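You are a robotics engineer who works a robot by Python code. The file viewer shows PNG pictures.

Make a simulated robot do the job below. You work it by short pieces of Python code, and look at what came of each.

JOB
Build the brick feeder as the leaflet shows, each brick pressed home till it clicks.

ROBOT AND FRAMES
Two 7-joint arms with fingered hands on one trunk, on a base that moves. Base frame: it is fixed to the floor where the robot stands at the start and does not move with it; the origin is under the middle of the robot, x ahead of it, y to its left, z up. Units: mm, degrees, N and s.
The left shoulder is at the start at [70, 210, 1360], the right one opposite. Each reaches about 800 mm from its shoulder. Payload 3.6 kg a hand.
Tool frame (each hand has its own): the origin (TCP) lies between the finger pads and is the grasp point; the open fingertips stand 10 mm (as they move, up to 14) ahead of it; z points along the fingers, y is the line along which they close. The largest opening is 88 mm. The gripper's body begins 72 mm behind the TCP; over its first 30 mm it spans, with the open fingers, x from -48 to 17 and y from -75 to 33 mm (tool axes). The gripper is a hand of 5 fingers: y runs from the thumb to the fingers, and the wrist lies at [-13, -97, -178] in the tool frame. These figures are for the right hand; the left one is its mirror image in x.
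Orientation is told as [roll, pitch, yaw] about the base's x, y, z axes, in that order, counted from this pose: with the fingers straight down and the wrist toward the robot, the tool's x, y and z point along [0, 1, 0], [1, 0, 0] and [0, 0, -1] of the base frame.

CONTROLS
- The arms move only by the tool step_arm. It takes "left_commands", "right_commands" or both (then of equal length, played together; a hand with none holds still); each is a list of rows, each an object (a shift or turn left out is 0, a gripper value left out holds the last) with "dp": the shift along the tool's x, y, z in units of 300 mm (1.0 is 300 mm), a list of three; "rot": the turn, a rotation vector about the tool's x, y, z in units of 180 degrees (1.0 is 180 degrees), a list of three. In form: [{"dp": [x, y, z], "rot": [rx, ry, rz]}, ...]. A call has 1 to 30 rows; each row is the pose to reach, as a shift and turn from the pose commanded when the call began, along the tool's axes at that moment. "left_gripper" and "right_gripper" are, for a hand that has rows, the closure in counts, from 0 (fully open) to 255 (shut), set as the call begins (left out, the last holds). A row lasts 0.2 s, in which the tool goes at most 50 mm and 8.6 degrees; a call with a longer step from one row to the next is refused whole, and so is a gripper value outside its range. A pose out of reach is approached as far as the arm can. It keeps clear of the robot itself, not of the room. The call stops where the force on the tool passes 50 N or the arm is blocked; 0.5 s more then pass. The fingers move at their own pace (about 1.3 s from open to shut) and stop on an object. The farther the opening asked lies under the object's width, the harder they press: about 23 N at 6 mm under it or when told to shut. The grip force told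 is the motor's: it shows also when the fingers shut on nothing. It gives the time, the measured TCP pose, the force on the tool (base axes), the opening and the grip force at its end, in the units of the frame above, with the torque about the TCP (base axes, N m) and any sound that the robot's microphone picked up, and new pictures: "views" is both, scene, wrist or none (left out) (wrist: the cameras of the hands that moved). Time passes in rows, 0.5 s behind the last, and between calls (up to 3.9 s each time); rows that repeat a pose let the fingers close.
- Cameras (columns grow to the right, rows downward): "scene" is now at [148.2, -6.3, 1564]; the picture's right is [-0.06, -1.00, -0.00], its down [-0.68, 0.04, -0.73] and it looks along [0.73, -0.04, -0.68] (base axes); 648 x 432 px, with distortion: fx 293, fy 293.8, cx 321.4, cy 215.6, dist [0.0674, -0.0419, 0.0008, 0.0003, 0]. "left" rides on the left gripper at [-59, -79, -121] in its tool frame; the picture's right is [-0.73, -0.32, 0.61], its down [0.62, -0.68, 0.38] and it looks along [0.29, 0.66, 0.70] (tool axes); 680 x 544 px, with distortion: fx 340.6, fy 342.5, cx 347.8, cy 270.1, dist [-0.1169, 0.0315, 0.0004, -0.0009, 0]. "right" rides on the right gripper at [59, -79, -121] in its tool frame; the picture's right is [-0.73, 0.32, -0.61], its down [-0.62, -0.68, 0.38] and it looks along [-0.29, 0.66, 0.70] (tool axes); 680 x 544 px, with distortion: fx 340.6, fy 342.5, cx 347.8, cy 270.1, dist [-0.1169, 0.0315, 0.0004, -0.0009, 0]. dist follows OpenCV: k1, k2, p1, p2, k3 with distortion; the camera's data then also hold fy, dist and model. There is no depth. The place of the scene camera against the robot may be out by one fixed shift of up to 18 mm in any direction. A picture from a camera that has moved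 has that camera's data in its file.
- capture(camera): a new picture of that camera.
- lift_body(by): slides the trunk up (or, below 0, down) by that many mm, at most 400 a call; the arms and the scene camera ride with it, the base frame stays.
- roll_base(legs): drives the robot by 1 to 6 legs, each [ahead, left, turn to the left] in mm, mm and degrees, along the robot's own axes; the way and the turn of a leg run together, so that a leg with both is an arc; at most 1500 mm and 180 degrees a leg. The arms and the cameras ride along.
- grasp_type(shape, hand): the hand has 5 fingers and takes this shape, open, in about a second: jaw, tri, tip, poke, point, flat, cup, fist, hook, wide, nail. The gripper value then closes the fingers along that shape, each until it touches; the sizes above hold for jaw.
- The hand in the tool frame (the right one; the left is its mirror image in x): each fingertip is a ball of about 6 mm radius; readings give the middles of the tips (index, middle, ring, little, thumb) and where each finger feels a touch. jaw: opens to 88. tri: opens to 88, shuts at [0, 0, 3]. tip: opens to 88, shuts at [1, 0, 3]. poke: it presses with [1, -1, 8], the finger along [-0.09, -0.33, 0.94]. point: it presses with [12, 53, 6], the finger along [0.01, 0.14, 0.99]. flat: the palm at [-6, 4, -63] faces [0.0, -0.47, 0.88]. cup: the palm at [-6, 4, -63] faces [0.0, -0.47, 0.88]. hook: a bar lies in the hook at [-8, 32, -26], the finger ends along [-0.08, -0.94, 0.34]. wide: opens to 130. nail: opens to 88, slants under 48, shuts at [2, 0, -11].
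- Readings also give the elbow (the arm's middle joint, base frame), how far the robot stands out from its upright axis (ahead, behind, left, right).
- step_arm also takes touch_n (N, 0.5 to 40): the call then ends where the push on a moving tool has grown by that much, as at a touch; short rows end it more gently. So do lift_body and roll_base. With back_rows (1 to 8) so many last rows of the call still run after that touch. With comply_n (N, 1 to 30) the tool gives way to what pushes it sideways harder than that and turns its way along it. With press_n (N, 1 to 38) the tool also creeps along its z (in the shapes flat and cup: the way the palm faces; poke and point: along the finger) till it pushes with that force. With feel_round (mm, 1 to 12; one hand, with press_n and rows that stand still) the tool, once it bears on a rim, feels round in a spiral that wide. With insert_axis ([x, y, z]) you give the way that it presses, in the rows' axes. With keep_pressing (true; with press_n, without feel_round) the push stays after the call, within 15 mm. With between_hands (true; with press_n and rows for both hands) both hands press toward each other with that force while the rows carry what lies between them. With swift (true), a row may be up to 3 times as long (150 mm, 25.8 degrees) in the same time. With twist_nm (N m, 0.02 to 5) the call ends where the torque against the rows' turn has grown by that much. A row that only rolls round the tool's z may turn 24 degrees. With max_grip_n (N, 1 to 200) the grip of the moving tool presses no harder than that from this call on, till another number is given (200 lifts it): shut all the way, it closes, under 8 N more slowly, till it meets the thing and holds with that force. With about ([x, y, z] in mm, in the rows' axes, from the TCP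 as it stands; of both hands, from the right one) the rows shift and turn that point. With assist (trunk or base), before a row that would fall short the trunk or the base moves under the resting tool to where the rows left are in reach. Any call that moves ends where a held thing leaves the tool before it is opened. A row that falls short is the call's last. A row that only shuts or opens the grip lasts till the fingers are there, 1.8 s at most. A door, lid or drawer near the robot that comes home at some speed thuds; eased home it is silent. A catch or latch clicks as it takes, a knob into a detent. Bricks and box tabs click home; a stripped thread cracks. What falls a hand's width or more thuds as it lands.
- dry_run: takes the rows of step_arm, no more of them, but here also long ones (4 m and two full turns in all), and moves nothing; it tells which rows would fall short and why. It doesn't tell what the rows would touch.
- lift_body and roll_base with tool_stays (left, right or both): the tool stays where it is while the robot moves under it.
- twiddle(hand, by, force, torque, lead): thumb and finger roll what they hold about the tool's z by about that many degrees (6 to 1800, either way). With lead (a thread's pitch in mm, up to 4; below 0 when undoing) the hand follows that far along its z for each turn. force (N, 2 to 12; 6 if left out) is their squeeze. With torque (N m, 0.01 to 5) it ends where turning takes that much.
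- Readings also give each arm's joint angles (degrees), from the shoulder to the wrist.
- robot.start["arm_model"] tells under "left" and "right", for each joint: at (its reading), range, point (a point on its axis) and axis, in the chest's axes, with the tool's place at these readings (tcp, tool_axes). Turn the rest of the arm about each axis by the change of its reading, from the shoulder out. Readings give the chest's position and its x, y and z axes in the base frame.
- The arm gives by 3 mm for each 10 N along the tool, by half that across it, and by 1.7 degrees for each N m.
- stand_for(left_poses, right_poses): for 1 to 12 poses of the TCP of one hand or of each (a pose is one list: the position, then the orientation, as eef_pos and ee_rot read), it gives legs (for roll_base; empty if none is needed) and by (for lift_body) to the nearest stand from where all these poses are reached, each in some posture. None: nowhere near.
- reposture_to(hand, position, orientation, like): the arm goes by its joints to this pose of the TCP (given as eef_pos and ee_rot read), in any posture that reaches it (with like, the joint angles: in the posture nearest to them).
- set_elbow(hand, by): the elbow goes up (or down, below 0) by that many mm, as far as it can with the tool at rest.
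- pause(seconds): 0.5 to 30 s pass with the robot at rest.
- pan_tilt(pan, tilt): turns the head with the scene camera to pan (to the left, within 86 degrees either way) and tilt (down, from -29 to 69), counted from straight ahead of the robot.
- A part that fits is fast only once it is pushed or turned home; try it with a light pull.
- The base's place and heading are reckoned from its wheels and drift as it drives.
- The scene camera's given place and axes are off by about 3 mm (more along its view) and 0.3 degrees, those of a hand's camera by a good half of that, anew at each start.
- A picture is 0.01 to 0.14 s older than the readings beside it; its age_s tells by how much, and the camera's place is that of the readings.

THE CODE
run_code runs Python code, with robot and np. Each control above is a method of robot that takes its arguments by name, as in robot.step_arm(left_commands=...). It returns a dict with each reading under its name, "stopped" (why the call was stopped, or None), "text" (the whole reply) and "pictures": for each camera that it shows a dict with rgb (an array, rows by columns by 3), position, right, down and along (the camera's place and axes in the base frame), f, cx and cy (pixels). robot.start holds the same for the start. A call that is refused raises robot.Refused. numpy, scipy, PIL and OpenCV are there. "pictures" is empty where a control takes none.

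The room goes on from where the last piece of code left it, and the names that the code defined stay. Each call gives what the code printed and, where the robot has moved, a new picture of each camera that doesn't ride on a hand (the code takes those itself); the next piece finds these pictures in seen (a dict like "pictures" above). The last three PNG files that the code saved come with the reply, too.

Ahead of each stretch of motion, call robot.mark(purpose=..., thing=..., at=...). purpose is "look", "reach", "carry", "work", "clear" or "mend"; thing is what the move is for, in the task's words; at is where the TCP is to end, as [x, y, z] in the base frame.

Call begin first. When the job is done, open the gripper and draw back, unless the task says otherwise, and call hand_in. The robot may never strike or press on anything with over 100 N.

Request:
begin()

```text
The code runs in /workdir/runs/start0.
time: 0.0
left_eef_pos: [428.1, 165.6, 964.2]
left_ee_rot: [0.0, 0.1, -0.1]
left_wrist_force: [-0.3, -0.2, -0.2]
left_moment: [-0.01, 0.01, -0.02]
left_finger_gap: 87.7
left_grasp_force: 0.1
left_shape: jaw
left_fingertips: [[-4.9, 48.7, 2.4], [9.1, 50.3, 2.9], [23.2, 50.2, 0.2], [35.5, 47.9, -15.4], [0.1, -49.2, 0.5]]
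left_joint angles: [-6.5, 12.7, -14.4, 122.4, -1.0, -77.4, 19.3]
left_elbow: [61.3, 268.7, 1057.3]
right_eef_pos: [428.6, -202.3, 998.5]
right_ee_rot: [0.0, 0.0, -0.1]
right_wrist_force: [-0.3, 0.6, 0.1]
right_moment: [0.0, 0.04, 0.01]
right_finger_gap: 87.8
right_grasp_force: 0.0
right_shape: jaw
right_fingertips: [[5.0, 48.3, 1.6], [-9.6, 49.6, 3.8], [-23.1, 50.0, 0.1], [-36.8, 48.0, -16.1], [-0.3, -50.0, 1.2]]
right_joint angles: [6.1, 43.6, -30.6, 127.2, 14.7, -77.5, 46.7]
right_elbow: [119.9, -412.6, 1130.2]
trunk travel left (down, up): [-896.0, 44.0]
robot x, y, heading: [2.1, -0.4, 0.4]
stands out: [493.0, 267.0, 331.0, 487.0]
chest position: [2.7, -1.0, 1360.5]
chest axes: [[1.0, 0.0, -0.0015], [0.0, 1.0, 0.0005], [0.0015, -0.0005, 1.0]]
head pan, tilt: [-3.3, 43.0]
at 0 s; pictures: scene
```

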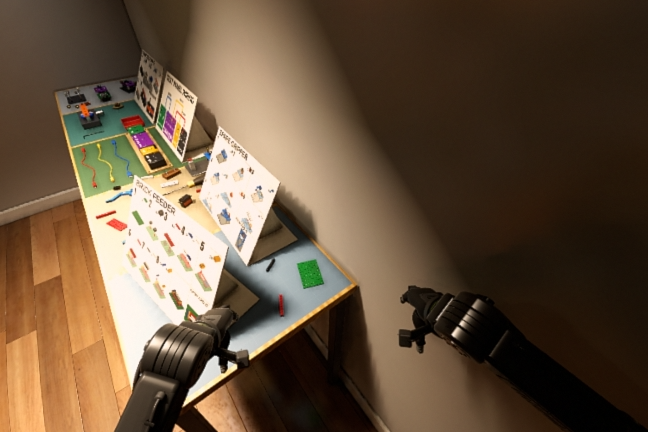

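```python
from PIL import Image
import cv2, json
print(robot.start.keys())
p=robot.start['pictures']['scene']
print({k:v for k,v in p.items() if k!='rgb'})
print(robot.start['text'])
print(robot.start['arm_model'])
Image.fromarray(p['rgb']).crop((40,30,380,432)).resize((340*3,402*3),Image.LANCZOS).save('s0.png')
r=robot.capture(camera='left'); 
print(r.keys())
Image.fromarray(r['pictures']['left']['rgb']).save('l0.png')
r=robot.capture(camera='right'); 
Image.fromarray(r['pictures']['right']['rgb']).save('r0.png')
```

```text
dict_keys(['stopped', 'text', 'time', 'left_eef_pos', 'left_ee_rot', 'left_wrist_force', 'left_moment', 'left_finger_gap', 'left_grasp_force', 'left_shape', 'left_fingertips', 'left_joint angles', 'left_elbow', 'right_eef_pos', 'right_ee_rot', 'right_wrist_force', 'right_moment', 'right_finger_gap', 'right_grasp_force', 'right_shape', 'right_fingertips', 'right_joint angles', 'right_elbow', 'trunk travel left (down, up)', 'robot x, y, heading', 'stands out', 'chest position', 'chest axes', 'head pan, tilt', 'pictures', 'arm_model'])
{'position': array([ 148.2,   -6.3, 1564. ]), 'right': array([-5.810e-02, -9.983e-01, -4.000e-04]), 'down': array([-0.6815,  0.0399, -0.7307]), 'along': array([ 0.7295, -0.0422, -0.6827]), 'f': 293.0, 'cx': 321.4, 'cy': 215.6, 'fy': 293.8, 'dist': array([ 0.0674, -0.0419,  0.0008,  0.0003,  0.    ]), 'model': 'radial', 'age_s': 0.025}
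time: 0.0
left_eef_pos: [428.1, 165.6, 964.2]
left_ee_rot: [0.0, 0.1, -0.1]
left_wrist_force: [-0.3, -0.2, -0.2]
left_moment: [-0.01, 0.01, -0.02]
left_finger_gap: 87.7
left_grasp_force: 0.1
left_shape: jaw
left_fingertips: [[-4.9, 48.7, 2.4], [9.1, 50.3, 2.9], [23.2, 50.2, 0.2], [35.5, 47.9, -15.4], [0.1, -49.2, 0.5]]
left_joint angles: [-6.5, 12.7, -14.4, 122.4, -1.0, -77.4, 19.3]
left_elbow: [61.3, 268.7, 1057.3]
right_eef_pos: [428.6, -202.3, 998.5]
right_ee_rot: [0.0, 0.0, -0.1]
right_wrist_force: [-0.3, 0.6, 0.1]
right_moment: [0.0, 0.04, 0.01]
right_finger_gap: 87.8
right_grasp_force: 0.0
right_shape: jaw
right_fingertips: [[5.0, 48.3, 1.6], [-9.6, 49.6, 3.8], [-23.1, 50.0, 0.1], [-36.8, 48.0, -16.1], [-0.3, -50.0, 1.2]]
right_joint angles: [6.1, 43.6, -30.6, 127.2, 14.7, -77.5, 46.7]
right_elbow: [119.9, -412.6, 1130.2]
trunk travel left (down, up): [-896.0, 44.0]
robot x, y, heading: [2.1, -0.4, 0.4]
stands out: [493.0, 267.0, 331.0, 487.0]
chest position: [2.7, -1.0, 1360.5]
chest axes: [[1.0, 0.0, -0.0015], [0.0, 1.0, 0.0005], [0.0015, -0.0005, 1.0]]
head pan, tilt: [-3.3, 43.0]
{'left': {'at': [-6.51, 12.67, -14.36, 122.39, -0.99, -77.41, 19.26], 'range': [[-66.0, 170.0], [-23.0, 147.0], [-147.0, 147.0], [2.0, 144.0], [-164.0, 164.0], [-81.0, 81.0], [-172.0, 172.0]], 'point': [[68.0, 143.0, 0.2], [68.0, 210.9, 0.1], [57.9, 231.1, -89.1], [62.3, 271.0, -302.0], [155.3, 242.7, -292.8], [326.8, 178.9, -217.1], [360.0, 178.9, -260.9]], 'axis': [[0.0, -1.0, 0.0005], [0.9937, -0.0001, -0.1119], [0.1092, -0.219, 0.9696], [-0.2703, -0.9452, -0.183], [-0.8663, 0.3217, -0.3822], [-0.263, -0.9441, -0.1986], [-0.6034, 0.0003, 0.7974]], 'slides': [False, False, False, False, False, False, False], 'tcp': [424.1, 166.3, -394.7], 'tool_axes': [[0.0, 1.0, -0.0004], [1.0, 0.0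, 0.002], [0.002, -0.0004, -1.0]]}, 'right': {'at': [6.11, 43.57, -30.61, 127.24, 14.66, -77.55, 46.72], 'range': [[-66.0, 170.0], [-23.0, 147.0], [-147.0, 147.0], [2.0, 144.0], [-164.0, 164.0], [-81.0, 81.0], [-172.0, 172.0]], 'point': [[68.0, -141.7, 0.3], [68.0, -209.7, 0.3], [75.2, -273.1, -65.9], [118.0, -410.5, -228.0], [197.4, -353.7, -227.6], [328.9, -212.9, -181.7], [362.1, -212.9, -225.6]], 'axis': [[0.0, -1.0, 0.0005], [-0.9942, 0.0, -0.1079], [0.0782, -0.6896, -0.72], [0.4423, -0.6232, 0.6449], [0.6639, 0.711, 0.2317], [0.5805, -0.6854, 0.4396], [0.6034, -0.0004, -0.7974]], 'slides': [False, False, False, False, False, False, False], 'tcp': [426.1, -200.4, -359.3], 'tool_axes': [[0.0, 1.0, -0.0005], [1.0, 0.0, 0.002], [0.002, -0.0005, -1.0]]}}
dict_keys(['stopped', 'text', 'taken', 'pictures'])
at 0 s; pictures: s0.png, l0.png, r0.png
```

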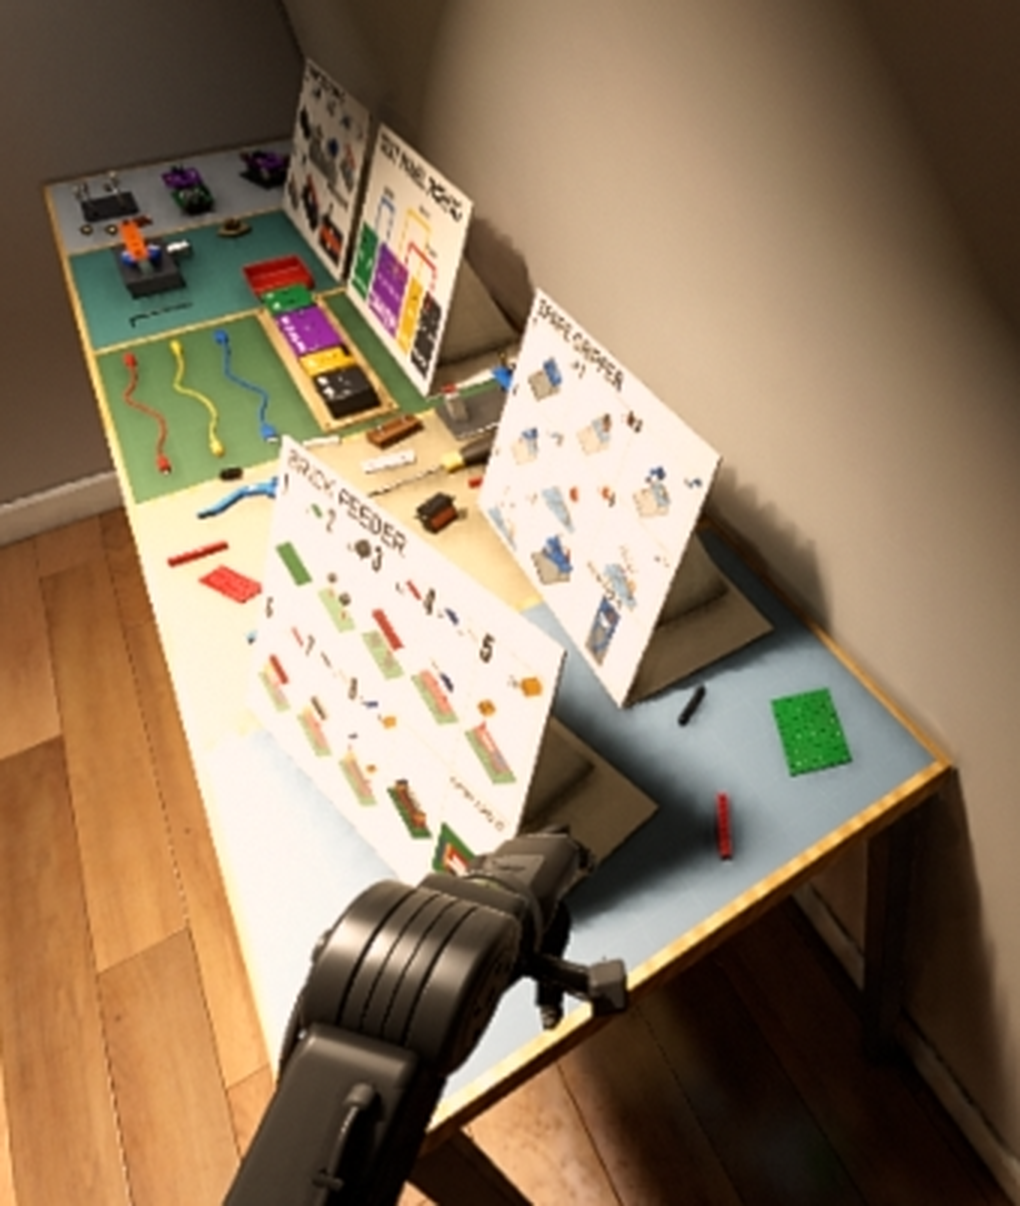

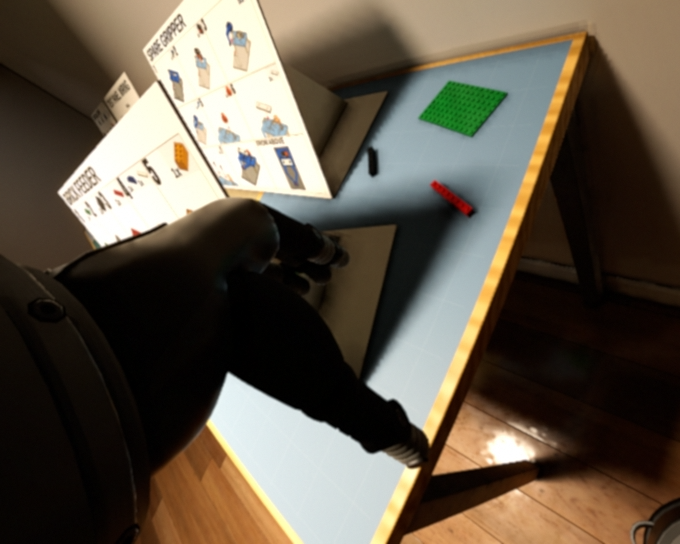

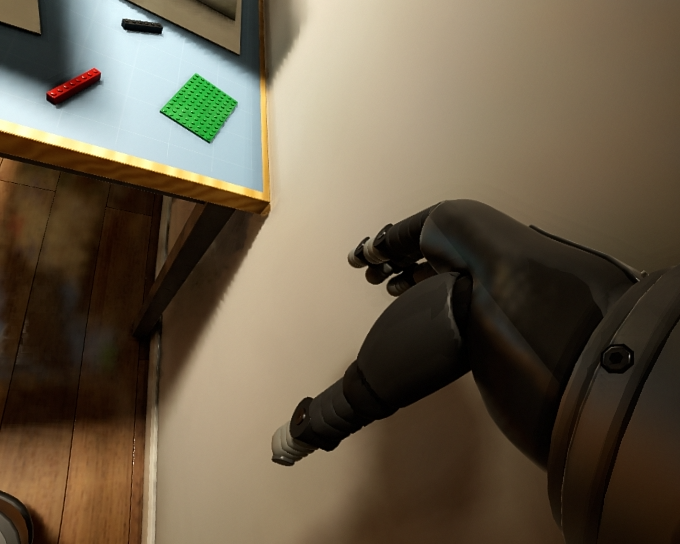

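```python
from scipy.spatial.transform import Rotation as Rot
def K_(p): return np.array([[p['f'],0,p['cx']],[0,p.get('fy',p['f']),p['cy']],[0,0,1.]])
def Rc(p):
    R=np.array([p['right'],p['down'],p['along']],float).T
    u,s,vt=np.linalg.svd(R); return u@vt
def ray(p,uv):
    uv=np.array(uv,float).reshape(-1,1,2)
    n=cv2.undistortPointsIter(uv,K_(p),np.array(p['dist'],float),None,None,(cv2.TERM_CRITERIA_COUNT|cv2.TERM_CRITERIA_EPS,50,1e-9)).reshape(-1,2)
    d=np.c_[n,np.ones(len(n))]@Rc(p).T
    return d/np.linalg.norm(d,axis=1,keepdims=True)
def onz(p,uv,z):
    d=ray(p,uv); o=np.array(p['position'],float)
    t=(z-o[2])/d[:,2]
    P=o+d*t[:,None]
    return P[0] if np.ndim(uv)==1 else P
def proj(p,P):
    P=np.array(P,float); one=P.ndim==1
    Q=(P.reshape(-1,3)-np.array(p['position']))@Rc(p)
    uv,_=cv2.projectPoints(Q.reshape(-1,1,3),np.zeros(3),np.zeros(3),K_(p),np.array(p['dist'],float))
    uv=uv.reshape(-1,2)
    return uv[0] if one else uv
def tri(obs):
    A=np.zeros((3,3));b=np.zeros(3)
    for p,uv in obs:
        d=ray(p,uv)[0];M=np.eye(3)-np.outer(d,d);A+=M;b+=M@np.array(p['position'])
    X=np.linalg.solve(A,b)
    return X,[np.round(proj(p,X)-np.array(uv),1) for p,uv in obs]
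np.set_printoptions(precision=1,suppress=True,linewidth=150)
S0=robot.start['pictures']['scene']
L0=robot.capture(camera='left')['pictures']['left']
R0=robot.capture(camera='right')['pictures']['right']
print(tri([(S0,(357.5,285)),(L0,(586,34)),(R0,(269,203))]))
print(tri([(S0,(310.5,274)),(L0,(463,108)),(R0,(199,107))]))
print(tri([(S0,(281.5,305)),(L0,(452,198)),(R0,(74,86))]))
X,_=tri([(S0,(310.5,274)),(L0,(463,108)),(R0,(199,107))])
z=X[2]
for n,uv in dict(cornerR=(357.5,285),edge=(182,410),front1=(131,388),front2=(85,198),farL=(54.5,91),farR=(136,75),leafL=(123,266),leafR=(185,330),spareL=(200,198),spareR=(248,265),red=(106,215),redplate=(117,224)).items():
    print(n,onz(S0,uv,z))
print('floor',onz(S0,(0,223),0),onz(S0,(80,198),0),onz(S0,(340,378),0),onz(S0,(385,432),0))
```

```text
(array([ 654.9, -143.1,  794.4]), [array([-1., -0.]), array([ 0.4, -1.2]), array([0.9, 1.6])])
(array([694. ,  -1.2, 802.6]), [array([-0.8,  0.9]), array([-1.2, -1.8]), array([1.6, 1.5])])
(array([592.6,  82.3, 805.3]), [array([-0.2,  0.7]), array([-0.8, -0.9]), array([1. , 0.3])])
cornerR [ 649.2 -144.6  802.6]
edge [357.8 288.4 802.6]
front1 [409.6 417.7 802.6]
front2 [1119.2  876.6  802.6]
farL [2282.6 1656.9  802.6]
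farR [2571.  1236.3  802.6]
leafL [766.8 585.9 802.6]
leafR [540.8 333.6 802.6]
spareL [1093.9  428.6  802.6]
spareR [744.4 195.4 802.6]
red [1012.7  748.9  802.6]
redplate [961.3 687.8 802.6]
floor [1882.2 2299.     0. ] [2145.2 1847.2    0. ] [ 663.6 -126.1    0. ] [ 443.9 -297.3    0. ]
at 0 s; pictures: none, as the robot has not moved
```

```python
robot.mark(purpose="look",thing="floor in front of the table",at=[428,166,964])
r=robot.pan_tilt(pan=65,tilt=45)
S1=r['pictures']['scene']
print(r['text'])
Image.fromarray(S1['rgb']).resize((1296,864),Image.LANCZOS).save('s1.png')
```

```text
time: 1.8
left_eef_pos: [428.1, 165.6, 964.2]
left_ee_rot: [0.0, 0.1, -0.1]
left_wrist_force: [0.3, -0.4, -1.5]
left_moment: [0.01, 0.03, 0.02]
left_finger_gap: 87.7
left_grasp_force: 0.1
left_shape: jaw
left_fingertips: [[-4.9, 48.7, 2.4], [9.1, 50.3, 2.9], [23.2, 50.2, 0.2], [35.5, 47.9, -15.4], [0.1, -49.2, 0.5]]
left_joint angles: [-6.5, 12.7, -14.4, 122.4, -1.0, -77.5, 19.2]
left_elbow: [64.4, 269.2, 1056.7]
right_eef_pos: [428.6, -202.7, 998.9]
right_ee_rot: [0.1, 0.0, -0.1]
right_wrist_force: [-0.8, -0.1, -0.3]
right_moment: [0.01, 0.01, 0.05]
right_finger_gap: 87.8
right_grasp_force: 0.0
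right_shape: jaw
right_fingertips: [[5.0, 48.3, 1.6], [-9.6, 49.6, 3.8], [-23.1, 50.0, 0.1], [-36.8, 48.0, -16.1], [-0.3, -50.0, 1.2]]
right_joint angles: [6.1, 43.6, -30.5, 127.2, 14.8, -77.6, 46.7]
right_elbow: [118.4, -410.7, 1131.7]
trunk travel left (down, up): [-896.0, 44.0]
robot x, y, heading: [2.1, -0.4, 0.4]
stands out: [493.0, 267.0, 331.0, 487.0]
chest position: [2.7, -1.0, 1360.5]
chest axes: [[1.0, 0.0, -0.0015], [0.0, 1.0, 0.0004], [0.0015, -0.0004, 1.0]]
head pan, tilt: [64.9, 45.0]
at 2 s; pictures: scene, s1.png
```

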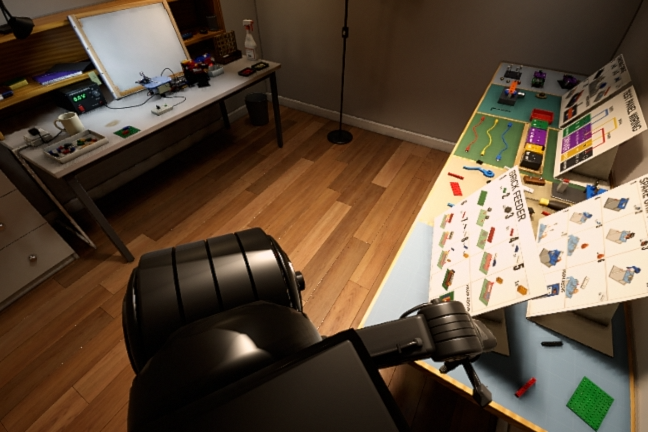

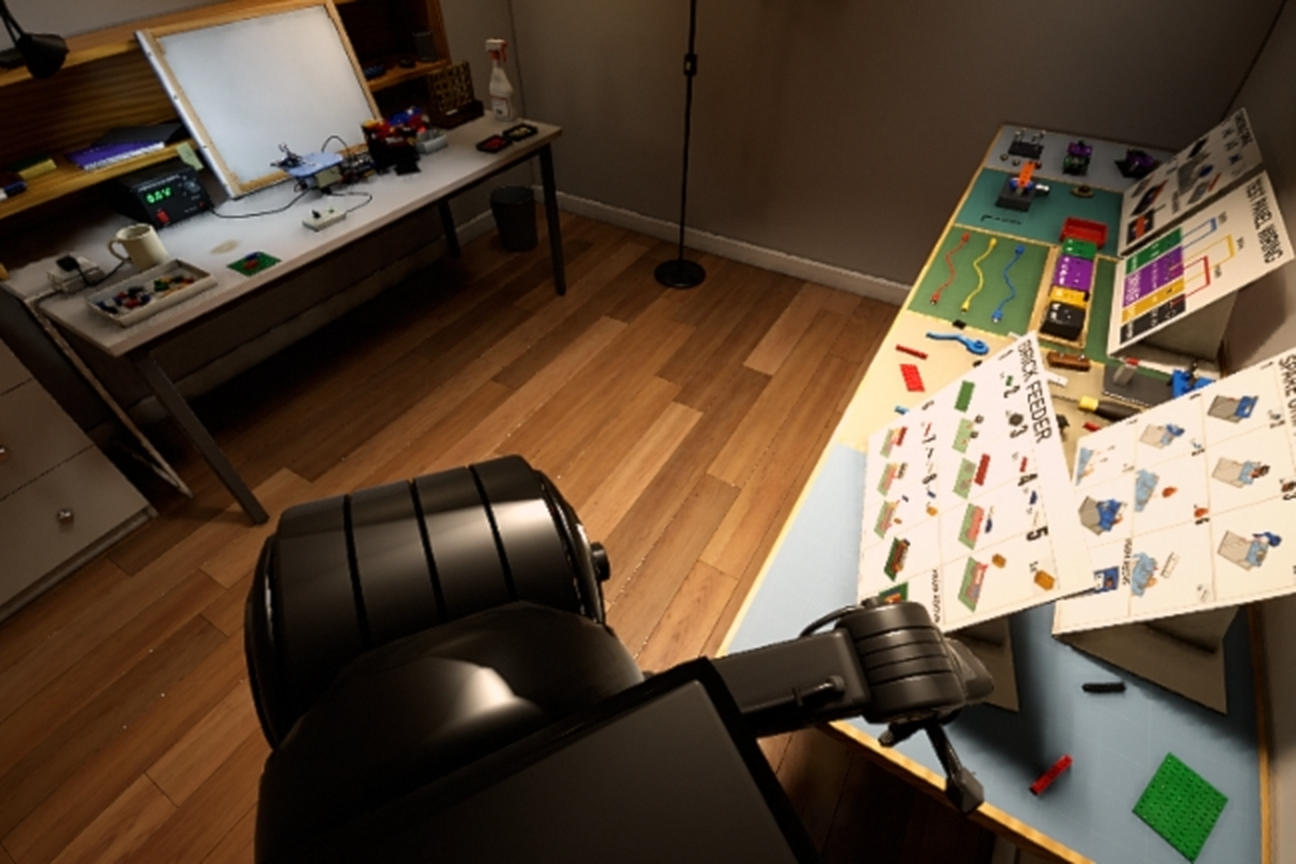

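```python
for n,uv in dict(leg1=(129,261),leg2=(281,147),drawer=(78,257),drawer2=(0,310),lamp=(340,137),wall=(453,152)).items(): print(n,onz(S1,uv,0))
for n,uv in dict(f0=(360,326),f1=(416,222),f2=(474,112),f3=(501,62),e1=(413,361),e2=(535,431),back=(635,431),back2=(628,302),leafL=(434,218),leafR=(429,305),st=(509,355),spL=(536,226),spR=(527,317),sp2=(613,357)).items(): print(n,onz(S1,uv,800))
print(tri([(S0,(134,176)),(S1,(516,167))]))
print(tri([(S0,(228,248)),(S1,(547,294))]))
def crop(p,box,s,name):
    im=Image.fromarray(p['rgb']).crop(box); im.resize((int(im.width*s),int(im.height*s)),Image.BICUBIC).save(name)
crop(S0,(110,160,240,340),7,'a.png')
crop(S1,(400,150,580,330),7,'b.png')
crop(S1,(30,90,180,180),8,'c.png')
```

```text
leg1 [-539.3 1651.5   -0. ]
leg2 [ 794.8 2520.7    0. ]
drawer [-832.4 1826.5   -0. ]
drawer2 [-1205.6  1591.2     0. ]
lamp [1403.  2441.1    0. ]
wall [2233.1 1735.5    0. ]
f0 [331.2 356.5 800. ]
f1 [705.1 600.5 800. ]
f2 [1512.5 1143.5  800. ]
f3 [2266.3 1646.   800. ]
e1 [403.7 228.8 800. ]
e2 [548.1  11.  800. ]
back [742.7 -92.5 800. ]
back2 [1041.9  104.3  800. ]
leafL [775.6 589.5 800. ]
leafR [535.8 328.1 800. ]
st [624.8 143.5 800. ]
spL [1064.   411.8  800. ]
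spR [749.1 193.3 800. ]
sp2 [850.9  31.3 800. ]
(array([ 826.8,  452.4, 1097.2]), [array([0.4, 0.8]), array([ 0.4, -0.8])])
(array([ 567.7,  167.1, 1089.1]), [array([-0. , -0.1]), array([-0. ,  0.1])])
at 2 s; pictures: a.png, b.png, c.png
```

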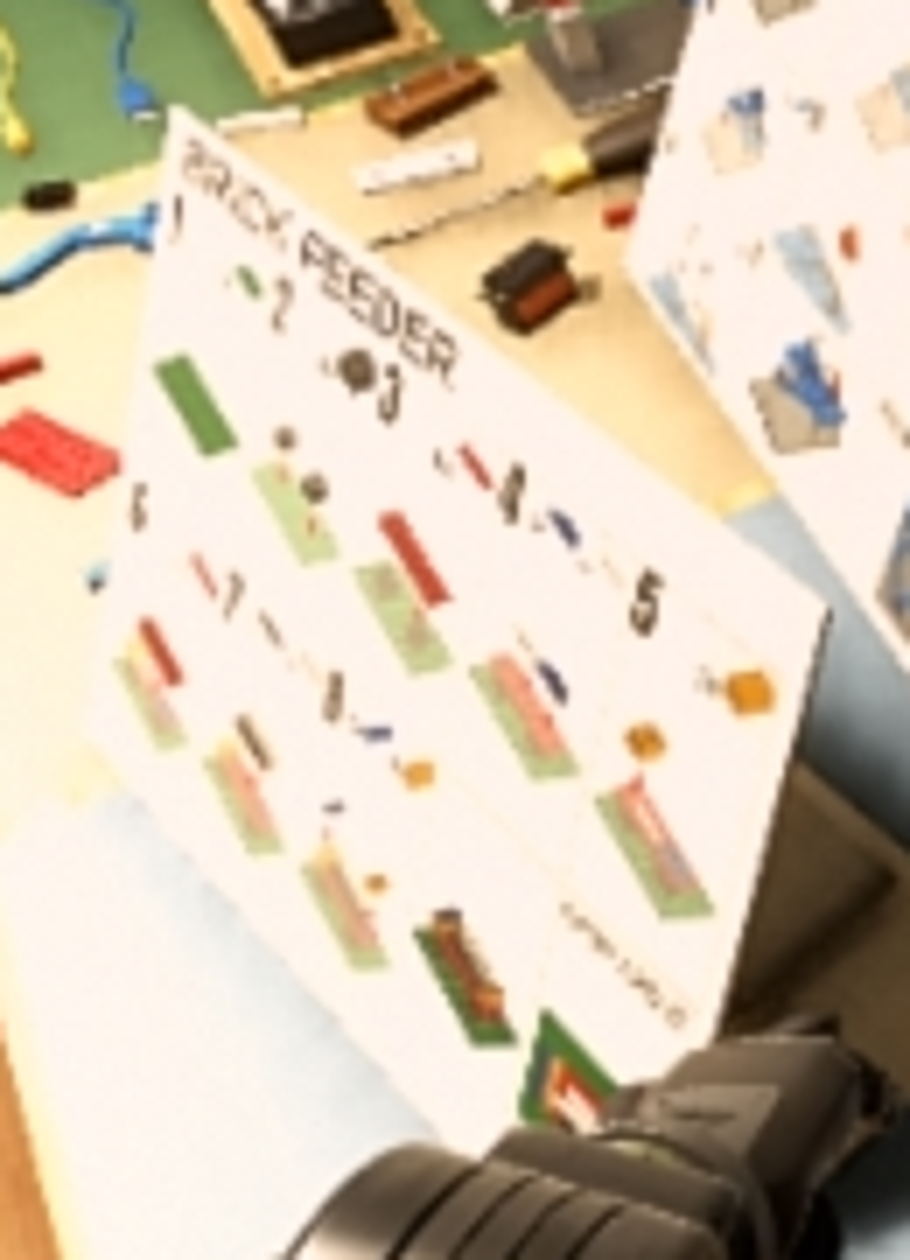

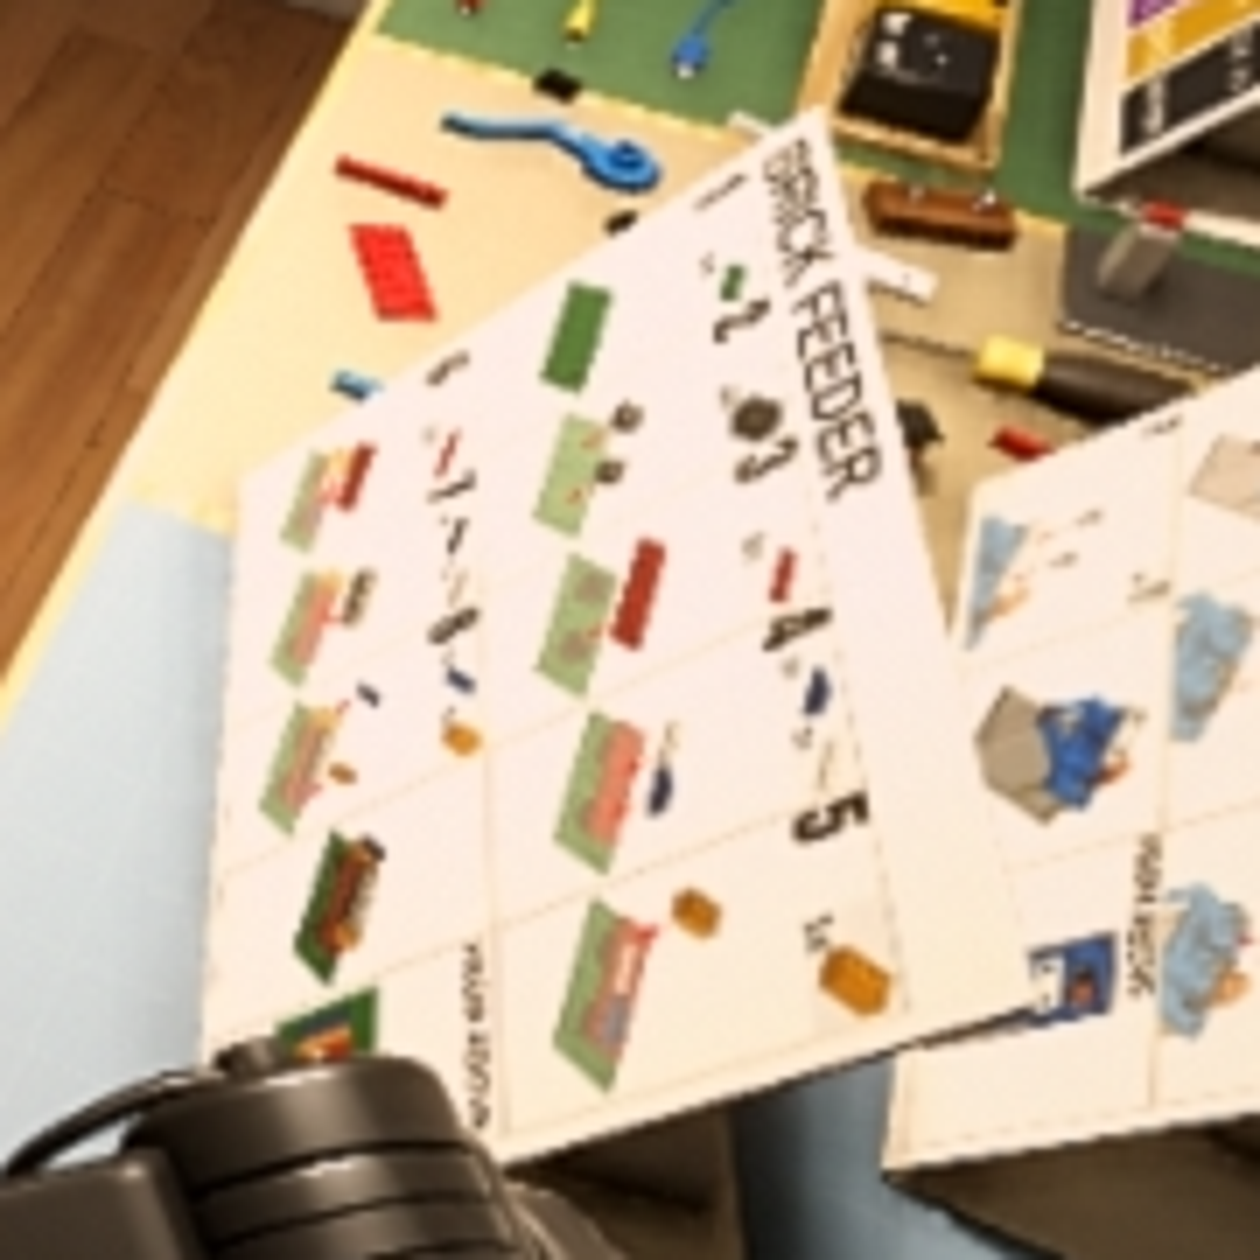

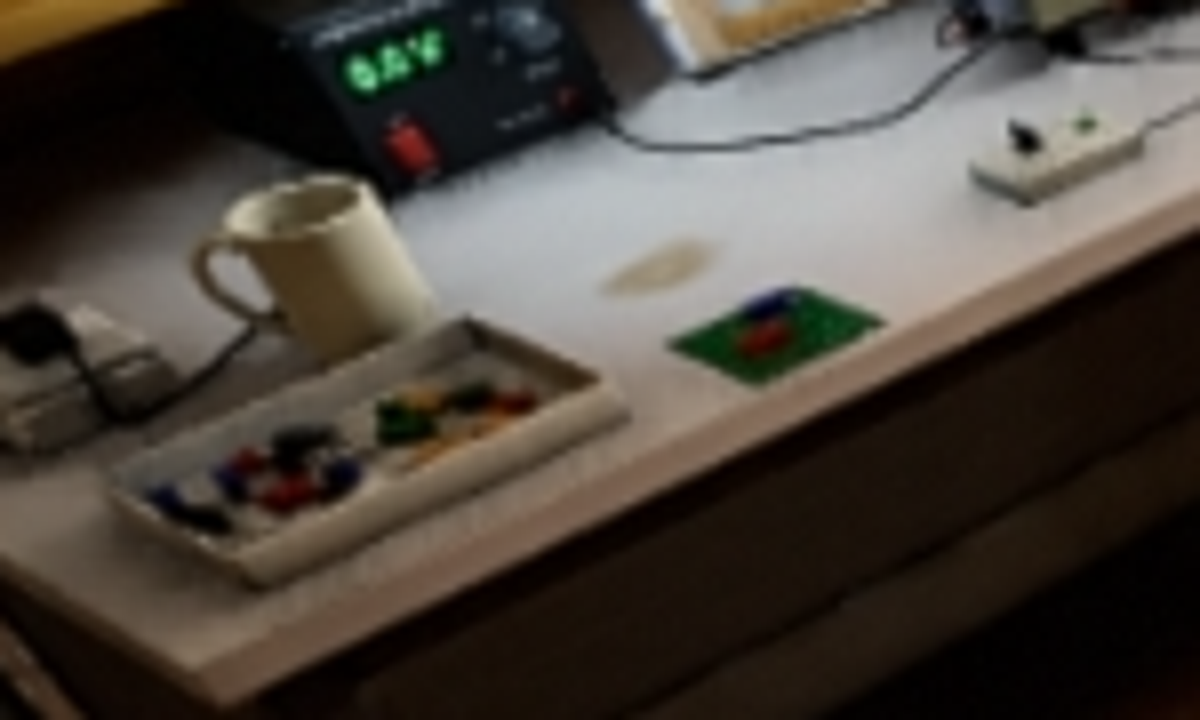

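```python
TO=np.array([323.,351.]); TA=np.radians(33.7)
U=np.array([np.cos(TA),np.sin(TA)]); V=np.array([np.sin(TA),-np.cos(TA)])
def uv2xy(u,v): return TO+u*U+v*V
def xy2uv(P): P=np.array(P,float); d=P[...,:2]-TO; return np.stack([d@U,d@V],-1)
def leg_to(pose,goal):
    x,y,h=pose; gx,gy,gh=goal
    th=np.radians(gh-h); c,s=np.cos(np.radians(h)),np.sin(np.radians(h))
    d=np.array([c*(gx-x)+s*(gy-y),-s*(gx-x)+c*(gy-y)])
    if abs(th)>1e-4:
        Vm=np.array([[np.sin(th),-(1-np.cos(th))],[1-np.cos(th),np.sin(th)]])/th
        d=np.linalg.solve(Vm,d)
    return [float(d[0]),float(d[1]),float(gh-h)]
def sim_leg(pose,leg,n=10):
    x,y,h=pose; out=[]
    for i in range(200):
        hh=np.radians(h+leg[2]/400)
        x+=(np.cos(hh)*leg[0]-np.sin(hh)*leg[1])/200; y+=(np.sin(hh)*leg[0]+np.cos(hh)*leg[1])/200; h+=leg[2]/200
        if (i+1)%(200//n)==0: out.append((x,y,h))
    return out
def body(pose,pt):
    x,y,h=pose;c,s=np.cos(np.radians(h)),np.sin(np.radians(h)); return np.array([x+c*pt[0]-s*pt[1],y+s*pt[0]+c*pt[1]])
p0=(2.1,-0.4,0.4); g1=(*uv2xy(-280,-440),-56.3); g2=(*uv2xy(250,-440),-56.3)
l1=leg_to(p0,g1); l2=leg_to(g1,g2); print(l1,l2)
for q in sim_leg(p0,l1): print(xy2uv(q[:2]),round(np.hypot(*xy2uv(q[:2]))),xy2uv(body(q,(490,200))),xy2uv(body(q,(490,-230))),xy2uv(body(q,(120,-487))))
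```

```text
[-418.279925232292, 441.11740657882, -56.699999999999996] [-1.1368683772161603e-13, 530.0, 0.0]
[-469.7   54. ] 473 [ 37.  206.7] [-233.4  541. ] [-682.7  508.1]
[-471.5   -6.7] 472 [ 17.7 195.3] [-284.4  501.2] [-728.3  424.1]
[-467.3  -67.3] 472 [ -0.4 182. ] [-331.3  456.6] [-765.4  336. ]
[-457.  -127.2] 474 [-17.1 167. ] [-373.5  407.6] [-793.6  244.7]
[-441.  -185.8] 479 [-32.3 150.4] [-410.7  354.6] [-812.6  151. ]
[-419.2 -242.6] 484 [-45.7 132.4] [-442.5  298.2] [-822.3   55.9]
[-391.9 -296.9] 492 [-57.3 113.2] [-468.5  239. ] [-822.5  -39.6]
[-359.4 -348.2] 500 [-67.   92.9] [-488.6  177.5] [-813.3 -134.8]
[-322.  -396.1] 510 [-74.5  71.8] [-502.4  114.3] [-794.7 -228.5]
[-280. -440.] 522 [-80.  50.] [-510.   50.] [-767. -320.]
at 2 s; pictures: none, as the robot has not moved
```

```python
robot.mark(purpose="look",thing="brick feeder leaflet",at=[*map(float,body(g2,(428,166))),964])
r=robot.roll_base(legs=[l1,l2])
print(r['text'])
S2=r['pictures']['scene']
r=robot.pan_tilt(pan=15,tilt=45)
S3=r['pictures']['scene']
L3=robot.capture(camera='left')['pictures']['left']
R3=robot.capture(camera='right')['pictures']['right']
crop(S3,(0,0,648,432),2,'a.png');crop(L3,(0,0,680,544),2,'b.png');crop(R3,(0,0,680,544),2,'c.png')
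print(g2)
```

```text
time: 8.2
left_eef_pos: [666.9, 592.9, 964.7]
left_ee_rot: [0.0, 0.1, -56.4]
left_wrist_force: [0.1, 0.2, 0.3]
left_moment: [-0.01, 0.04, 0.0]
left_finger_gap: 87.7
left_grasp_force: 0.0
left_shape: jaw
left_fingertips: [[-4.9, 48.7, 2.4], [9.1, 50.3, 2.9], [23.2, 50.2, 0.2], [35.5, 47.9, -15.4], [0.1, -49.2, 0.5]]
left_joint angles: [-6.5, 12.7, -14.4, 122.4, -1.0, -77.5, 19.2]
left_elbow: [557.5, 952.2, 1056.0]
right_eef_pos: [363.3, 388.7, 999.1]
right_ee_rot: [0.1, 0.1, -56.4]
right_wrist_force: [0.5, -0.2, -0.5]
right_moment: [0.01, -0.01, 0.0]
right_finger_gap: 87.8
right_grasp_force: 0.1
right_shape: jaw
right_fingertips: [[5.0, 48.3, 1.6], [-9.6, 49.6, 3.8], [-23.1, 50.0, 0.1], [-36.8, 48.0, -16.1], [-0.3, -50.0, 1.2]]
right_joint angles: [6.2, 43.5, -30.6, 127.2, 14.7, -77.6, 46.7]
right_elbow: [17.4, 532.7, 1131.2]
trunk travel left (down, up): [-896.0, 44.0]
robot x, y, heading: [290.9, 860.4, -56.5]
stands out: [493.0, 267.0, 330.0, 488.0]
chest position: [293.4, 855.6, 1359.3]
chest axes: [[0.5531, -0.8331, -0.0015], [0.8331, 0.5531, 0.0014], [-0.0004, -0.002, 1.0]]
head pan, tilt: [64.9, 45.0]
cut short: leg 1
(np.float64(286.85698245550094), np.float64(855.7709205994122), -56.3)
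at 10 s; pictures: scene, a.png, b.png, c.png
```

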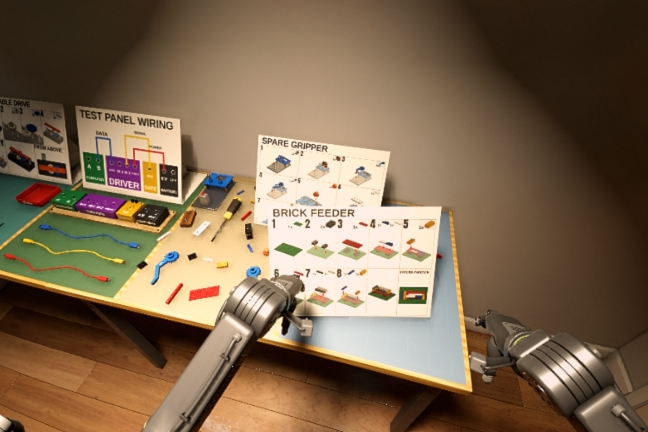

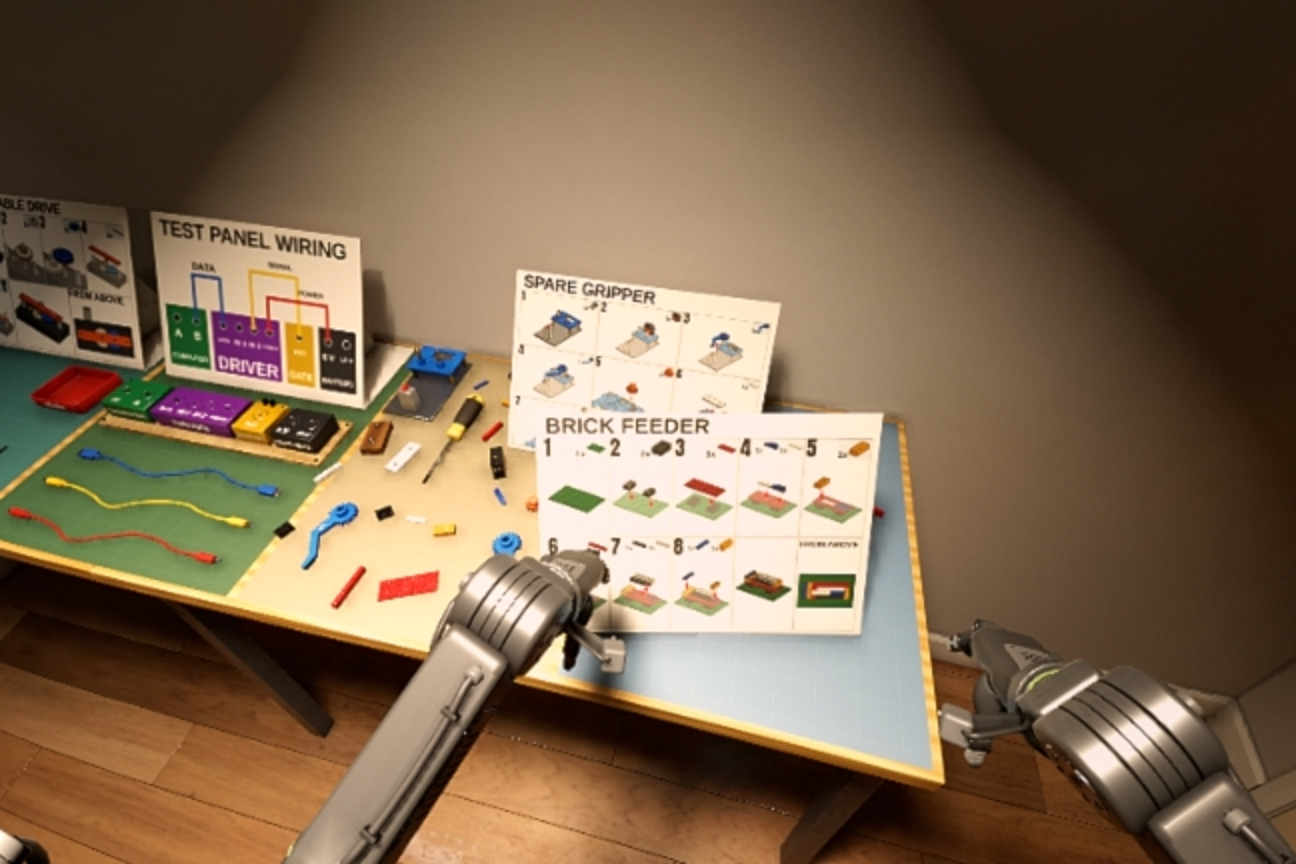

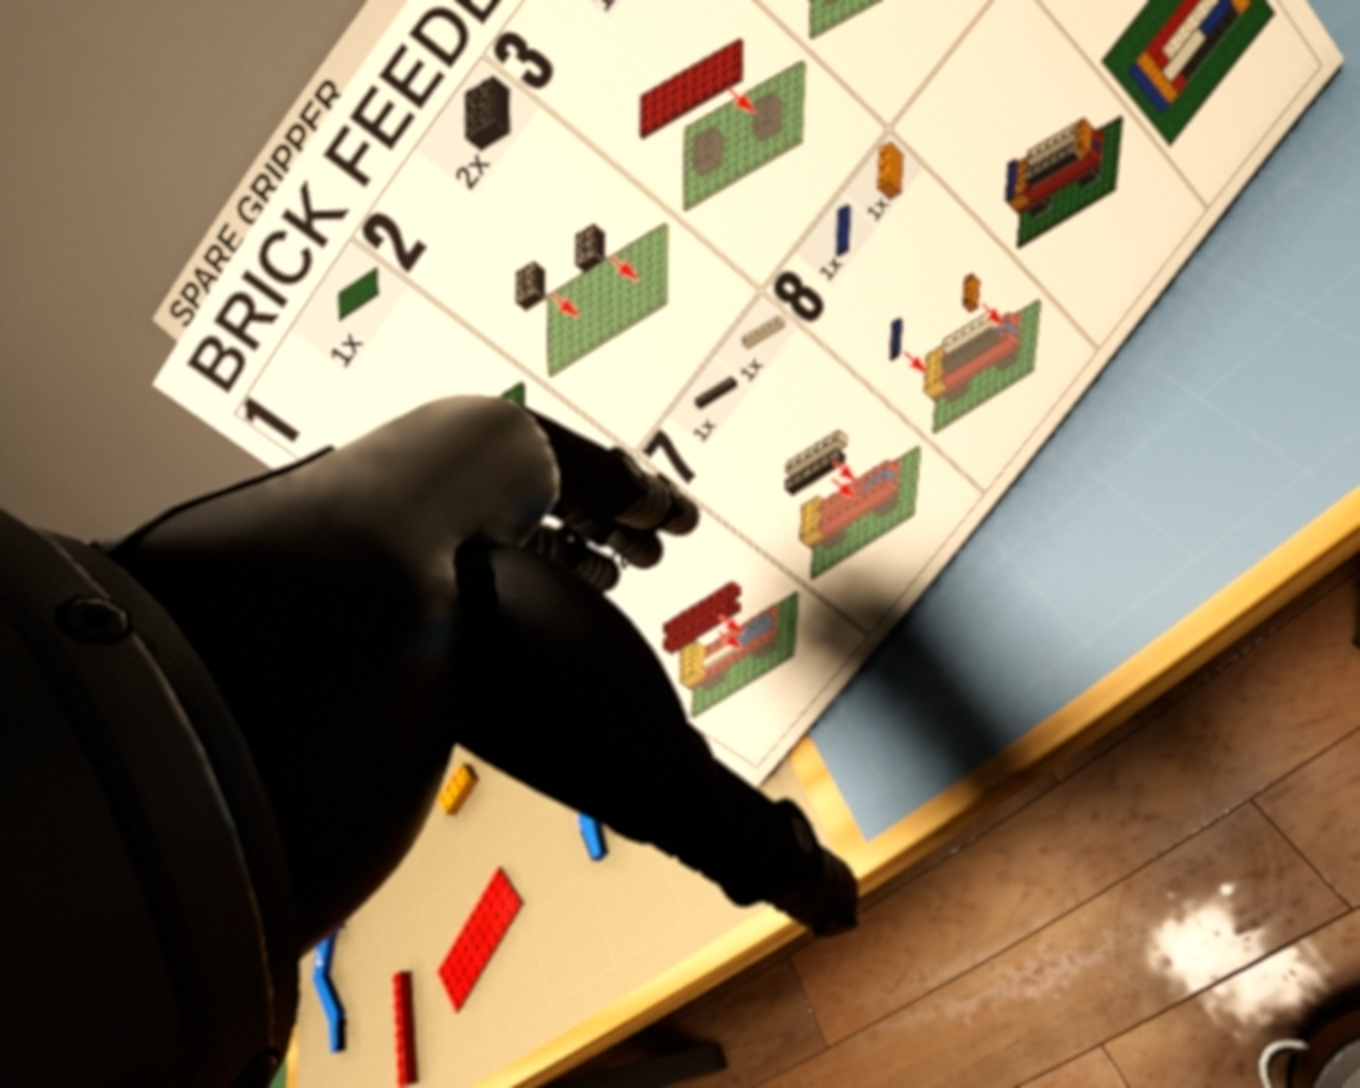

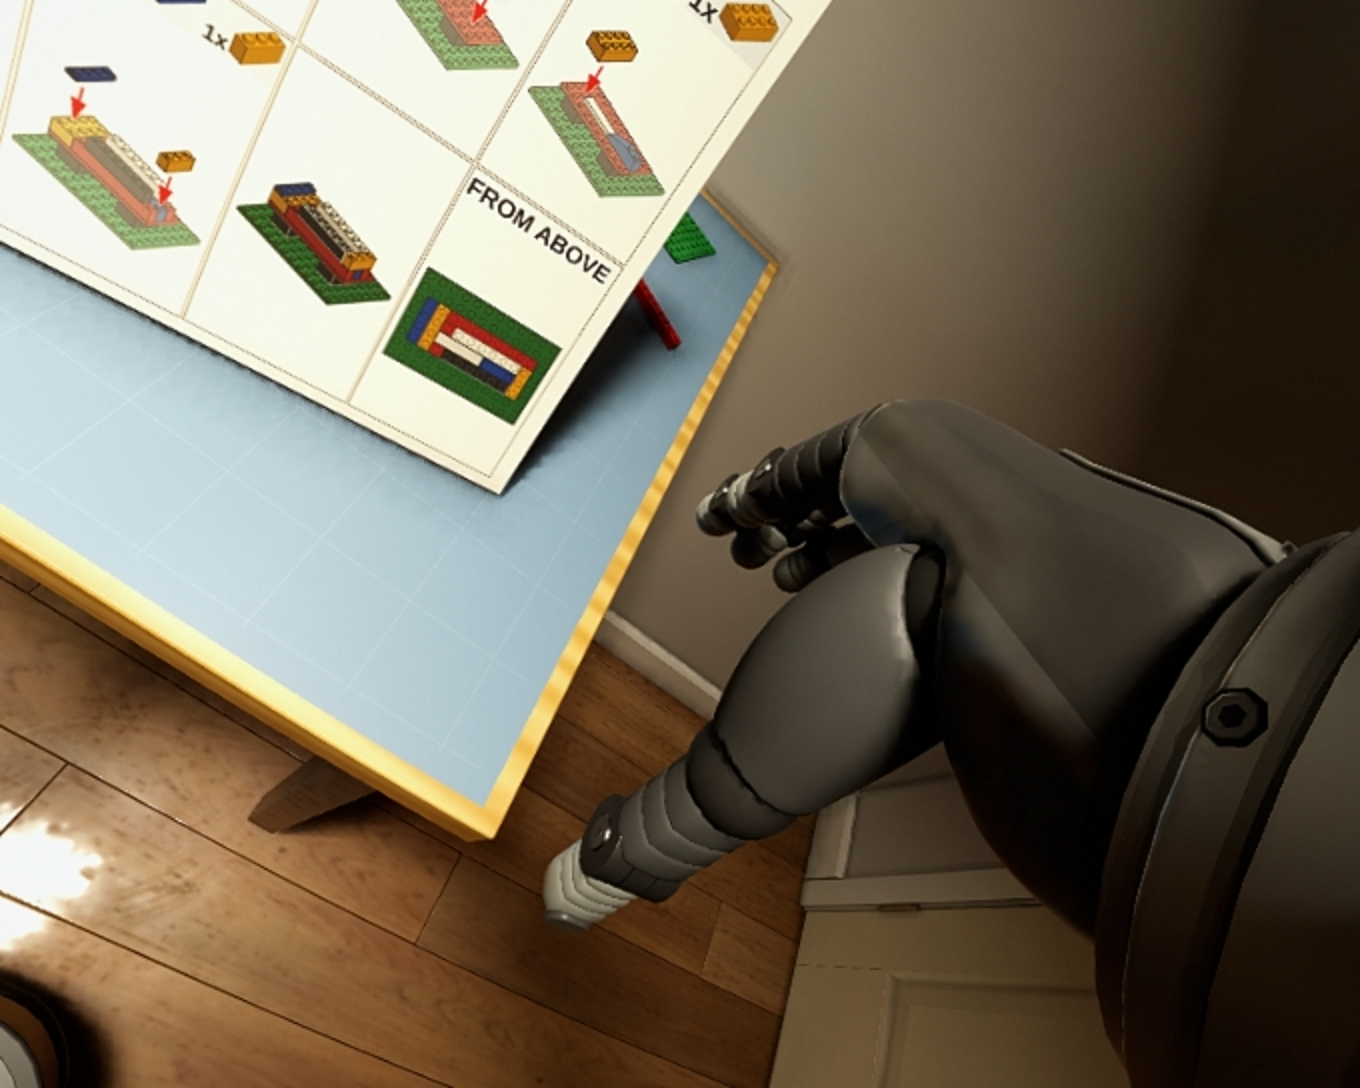

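```python
BL=tri([(L3,(380,393)),(S3,(269.5,315))]); print(BL)
TL=tri([(L3,(76,192)),(S3,(268,206.5))]); print(TL)
BR=tri([(L3,(672,31)),(S3,(430.5,317)),(R3,(250,246.5))]); print(BR)
BLp=onz(L3,(380,393),801); print(BLp)
BRp=BR[0]; TLp=TL[0]
print(np.linalg.norm(BRp-BLp),np.linalg.norm(TLp-BLp),(BRp-BLp)@(TLp-BLp))
print(xy2uv(BLp),xy2uv(BRp),xy2uv(TLp))
ex=(BRp-BLp); W=np.linalg.norm(ex); ex/=W
ey=(BLp-TLp); ey-=ex*(ey@ex); H=np.linalg.norm(ey); ey/=H
LO=BLp-ey*H
def rect(p,O,ex,ey,box,s):
    x0,y0,x1,y1=box
    xs=np.arange(x0,x1,1/s); ys=np.arange(y0,y1,1/s)
    X,Y=np.meshgrid(xs,ys)
    P=O+X[...,None]*ex+Y[...,None]*ey
    Q=(P-np.array(p['position']))@Rc(p)
    a=Q[...,0]/Q[...,2]; b=Q[...,1]/Q[...,2]; k1,k2,p1,p2,k3=p['dist']; r2=a*a+b*b
    f=1+k1*r2+k2*r2*r2
    mx=p['f']*(a*f+2*p1*a*b+p2*(r2+2*a*a))+p['cx']; my=p['fy']*(b*f+p1*(r2+2*b*b)+2*p2*a*b)+p['cy']
    bad=(Q[...,2]<=0)|(r2>3.0); mx[bad]=-10
    return cv2.remap(p['rgb'],mx.astype(np.float32),my.astype(np.float32),cv2.INTER_CUBIC)
def avg(cam,n=6):
    ps=[robot.capture(camera=cam)['pictures'][cam] for i in range(n)]
    p=dict(ps[-1]); p['rgb']=np.clip(np.mean([q['rgb'].astype(float) for q in ps],0)+.5,0,255).astype(np.uint8); return p
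L3=avg('left');R3=avg('right')
Image.fromarray(rect(L3,LO,ex,ey,(0,30,W,H),4.2)).save('a.png')
Image.fromarray(rect(R3,LO,ex,ey,(140,30,W+10,H),5.5)).save('b.png')
crop(S3,(120,160,300,320),8,'c.png')
```

```text
(array([789.1, 601.6, 757.9]), [array([-0.9, -1.3]), array([-0.1,  0.6])])
(array([ 873.9,  504.9, 1065.6]), [array([ 1.1, -2.8]), array([-0.9,  0.3])])
(array([480.7, 288. , 801. ]), [array([ 0.7, -1.7]), array([-1.5, -0.1]), array([2. , 1.6])])
[759.7 606.  801. ]
423.10618093062953 305.419463040469 293.10161886986583
[504.8  30.1] [ 96.2 139.9] [543.7 177.7]
at 10 s; pictures: a.png, b.png, c.png
```

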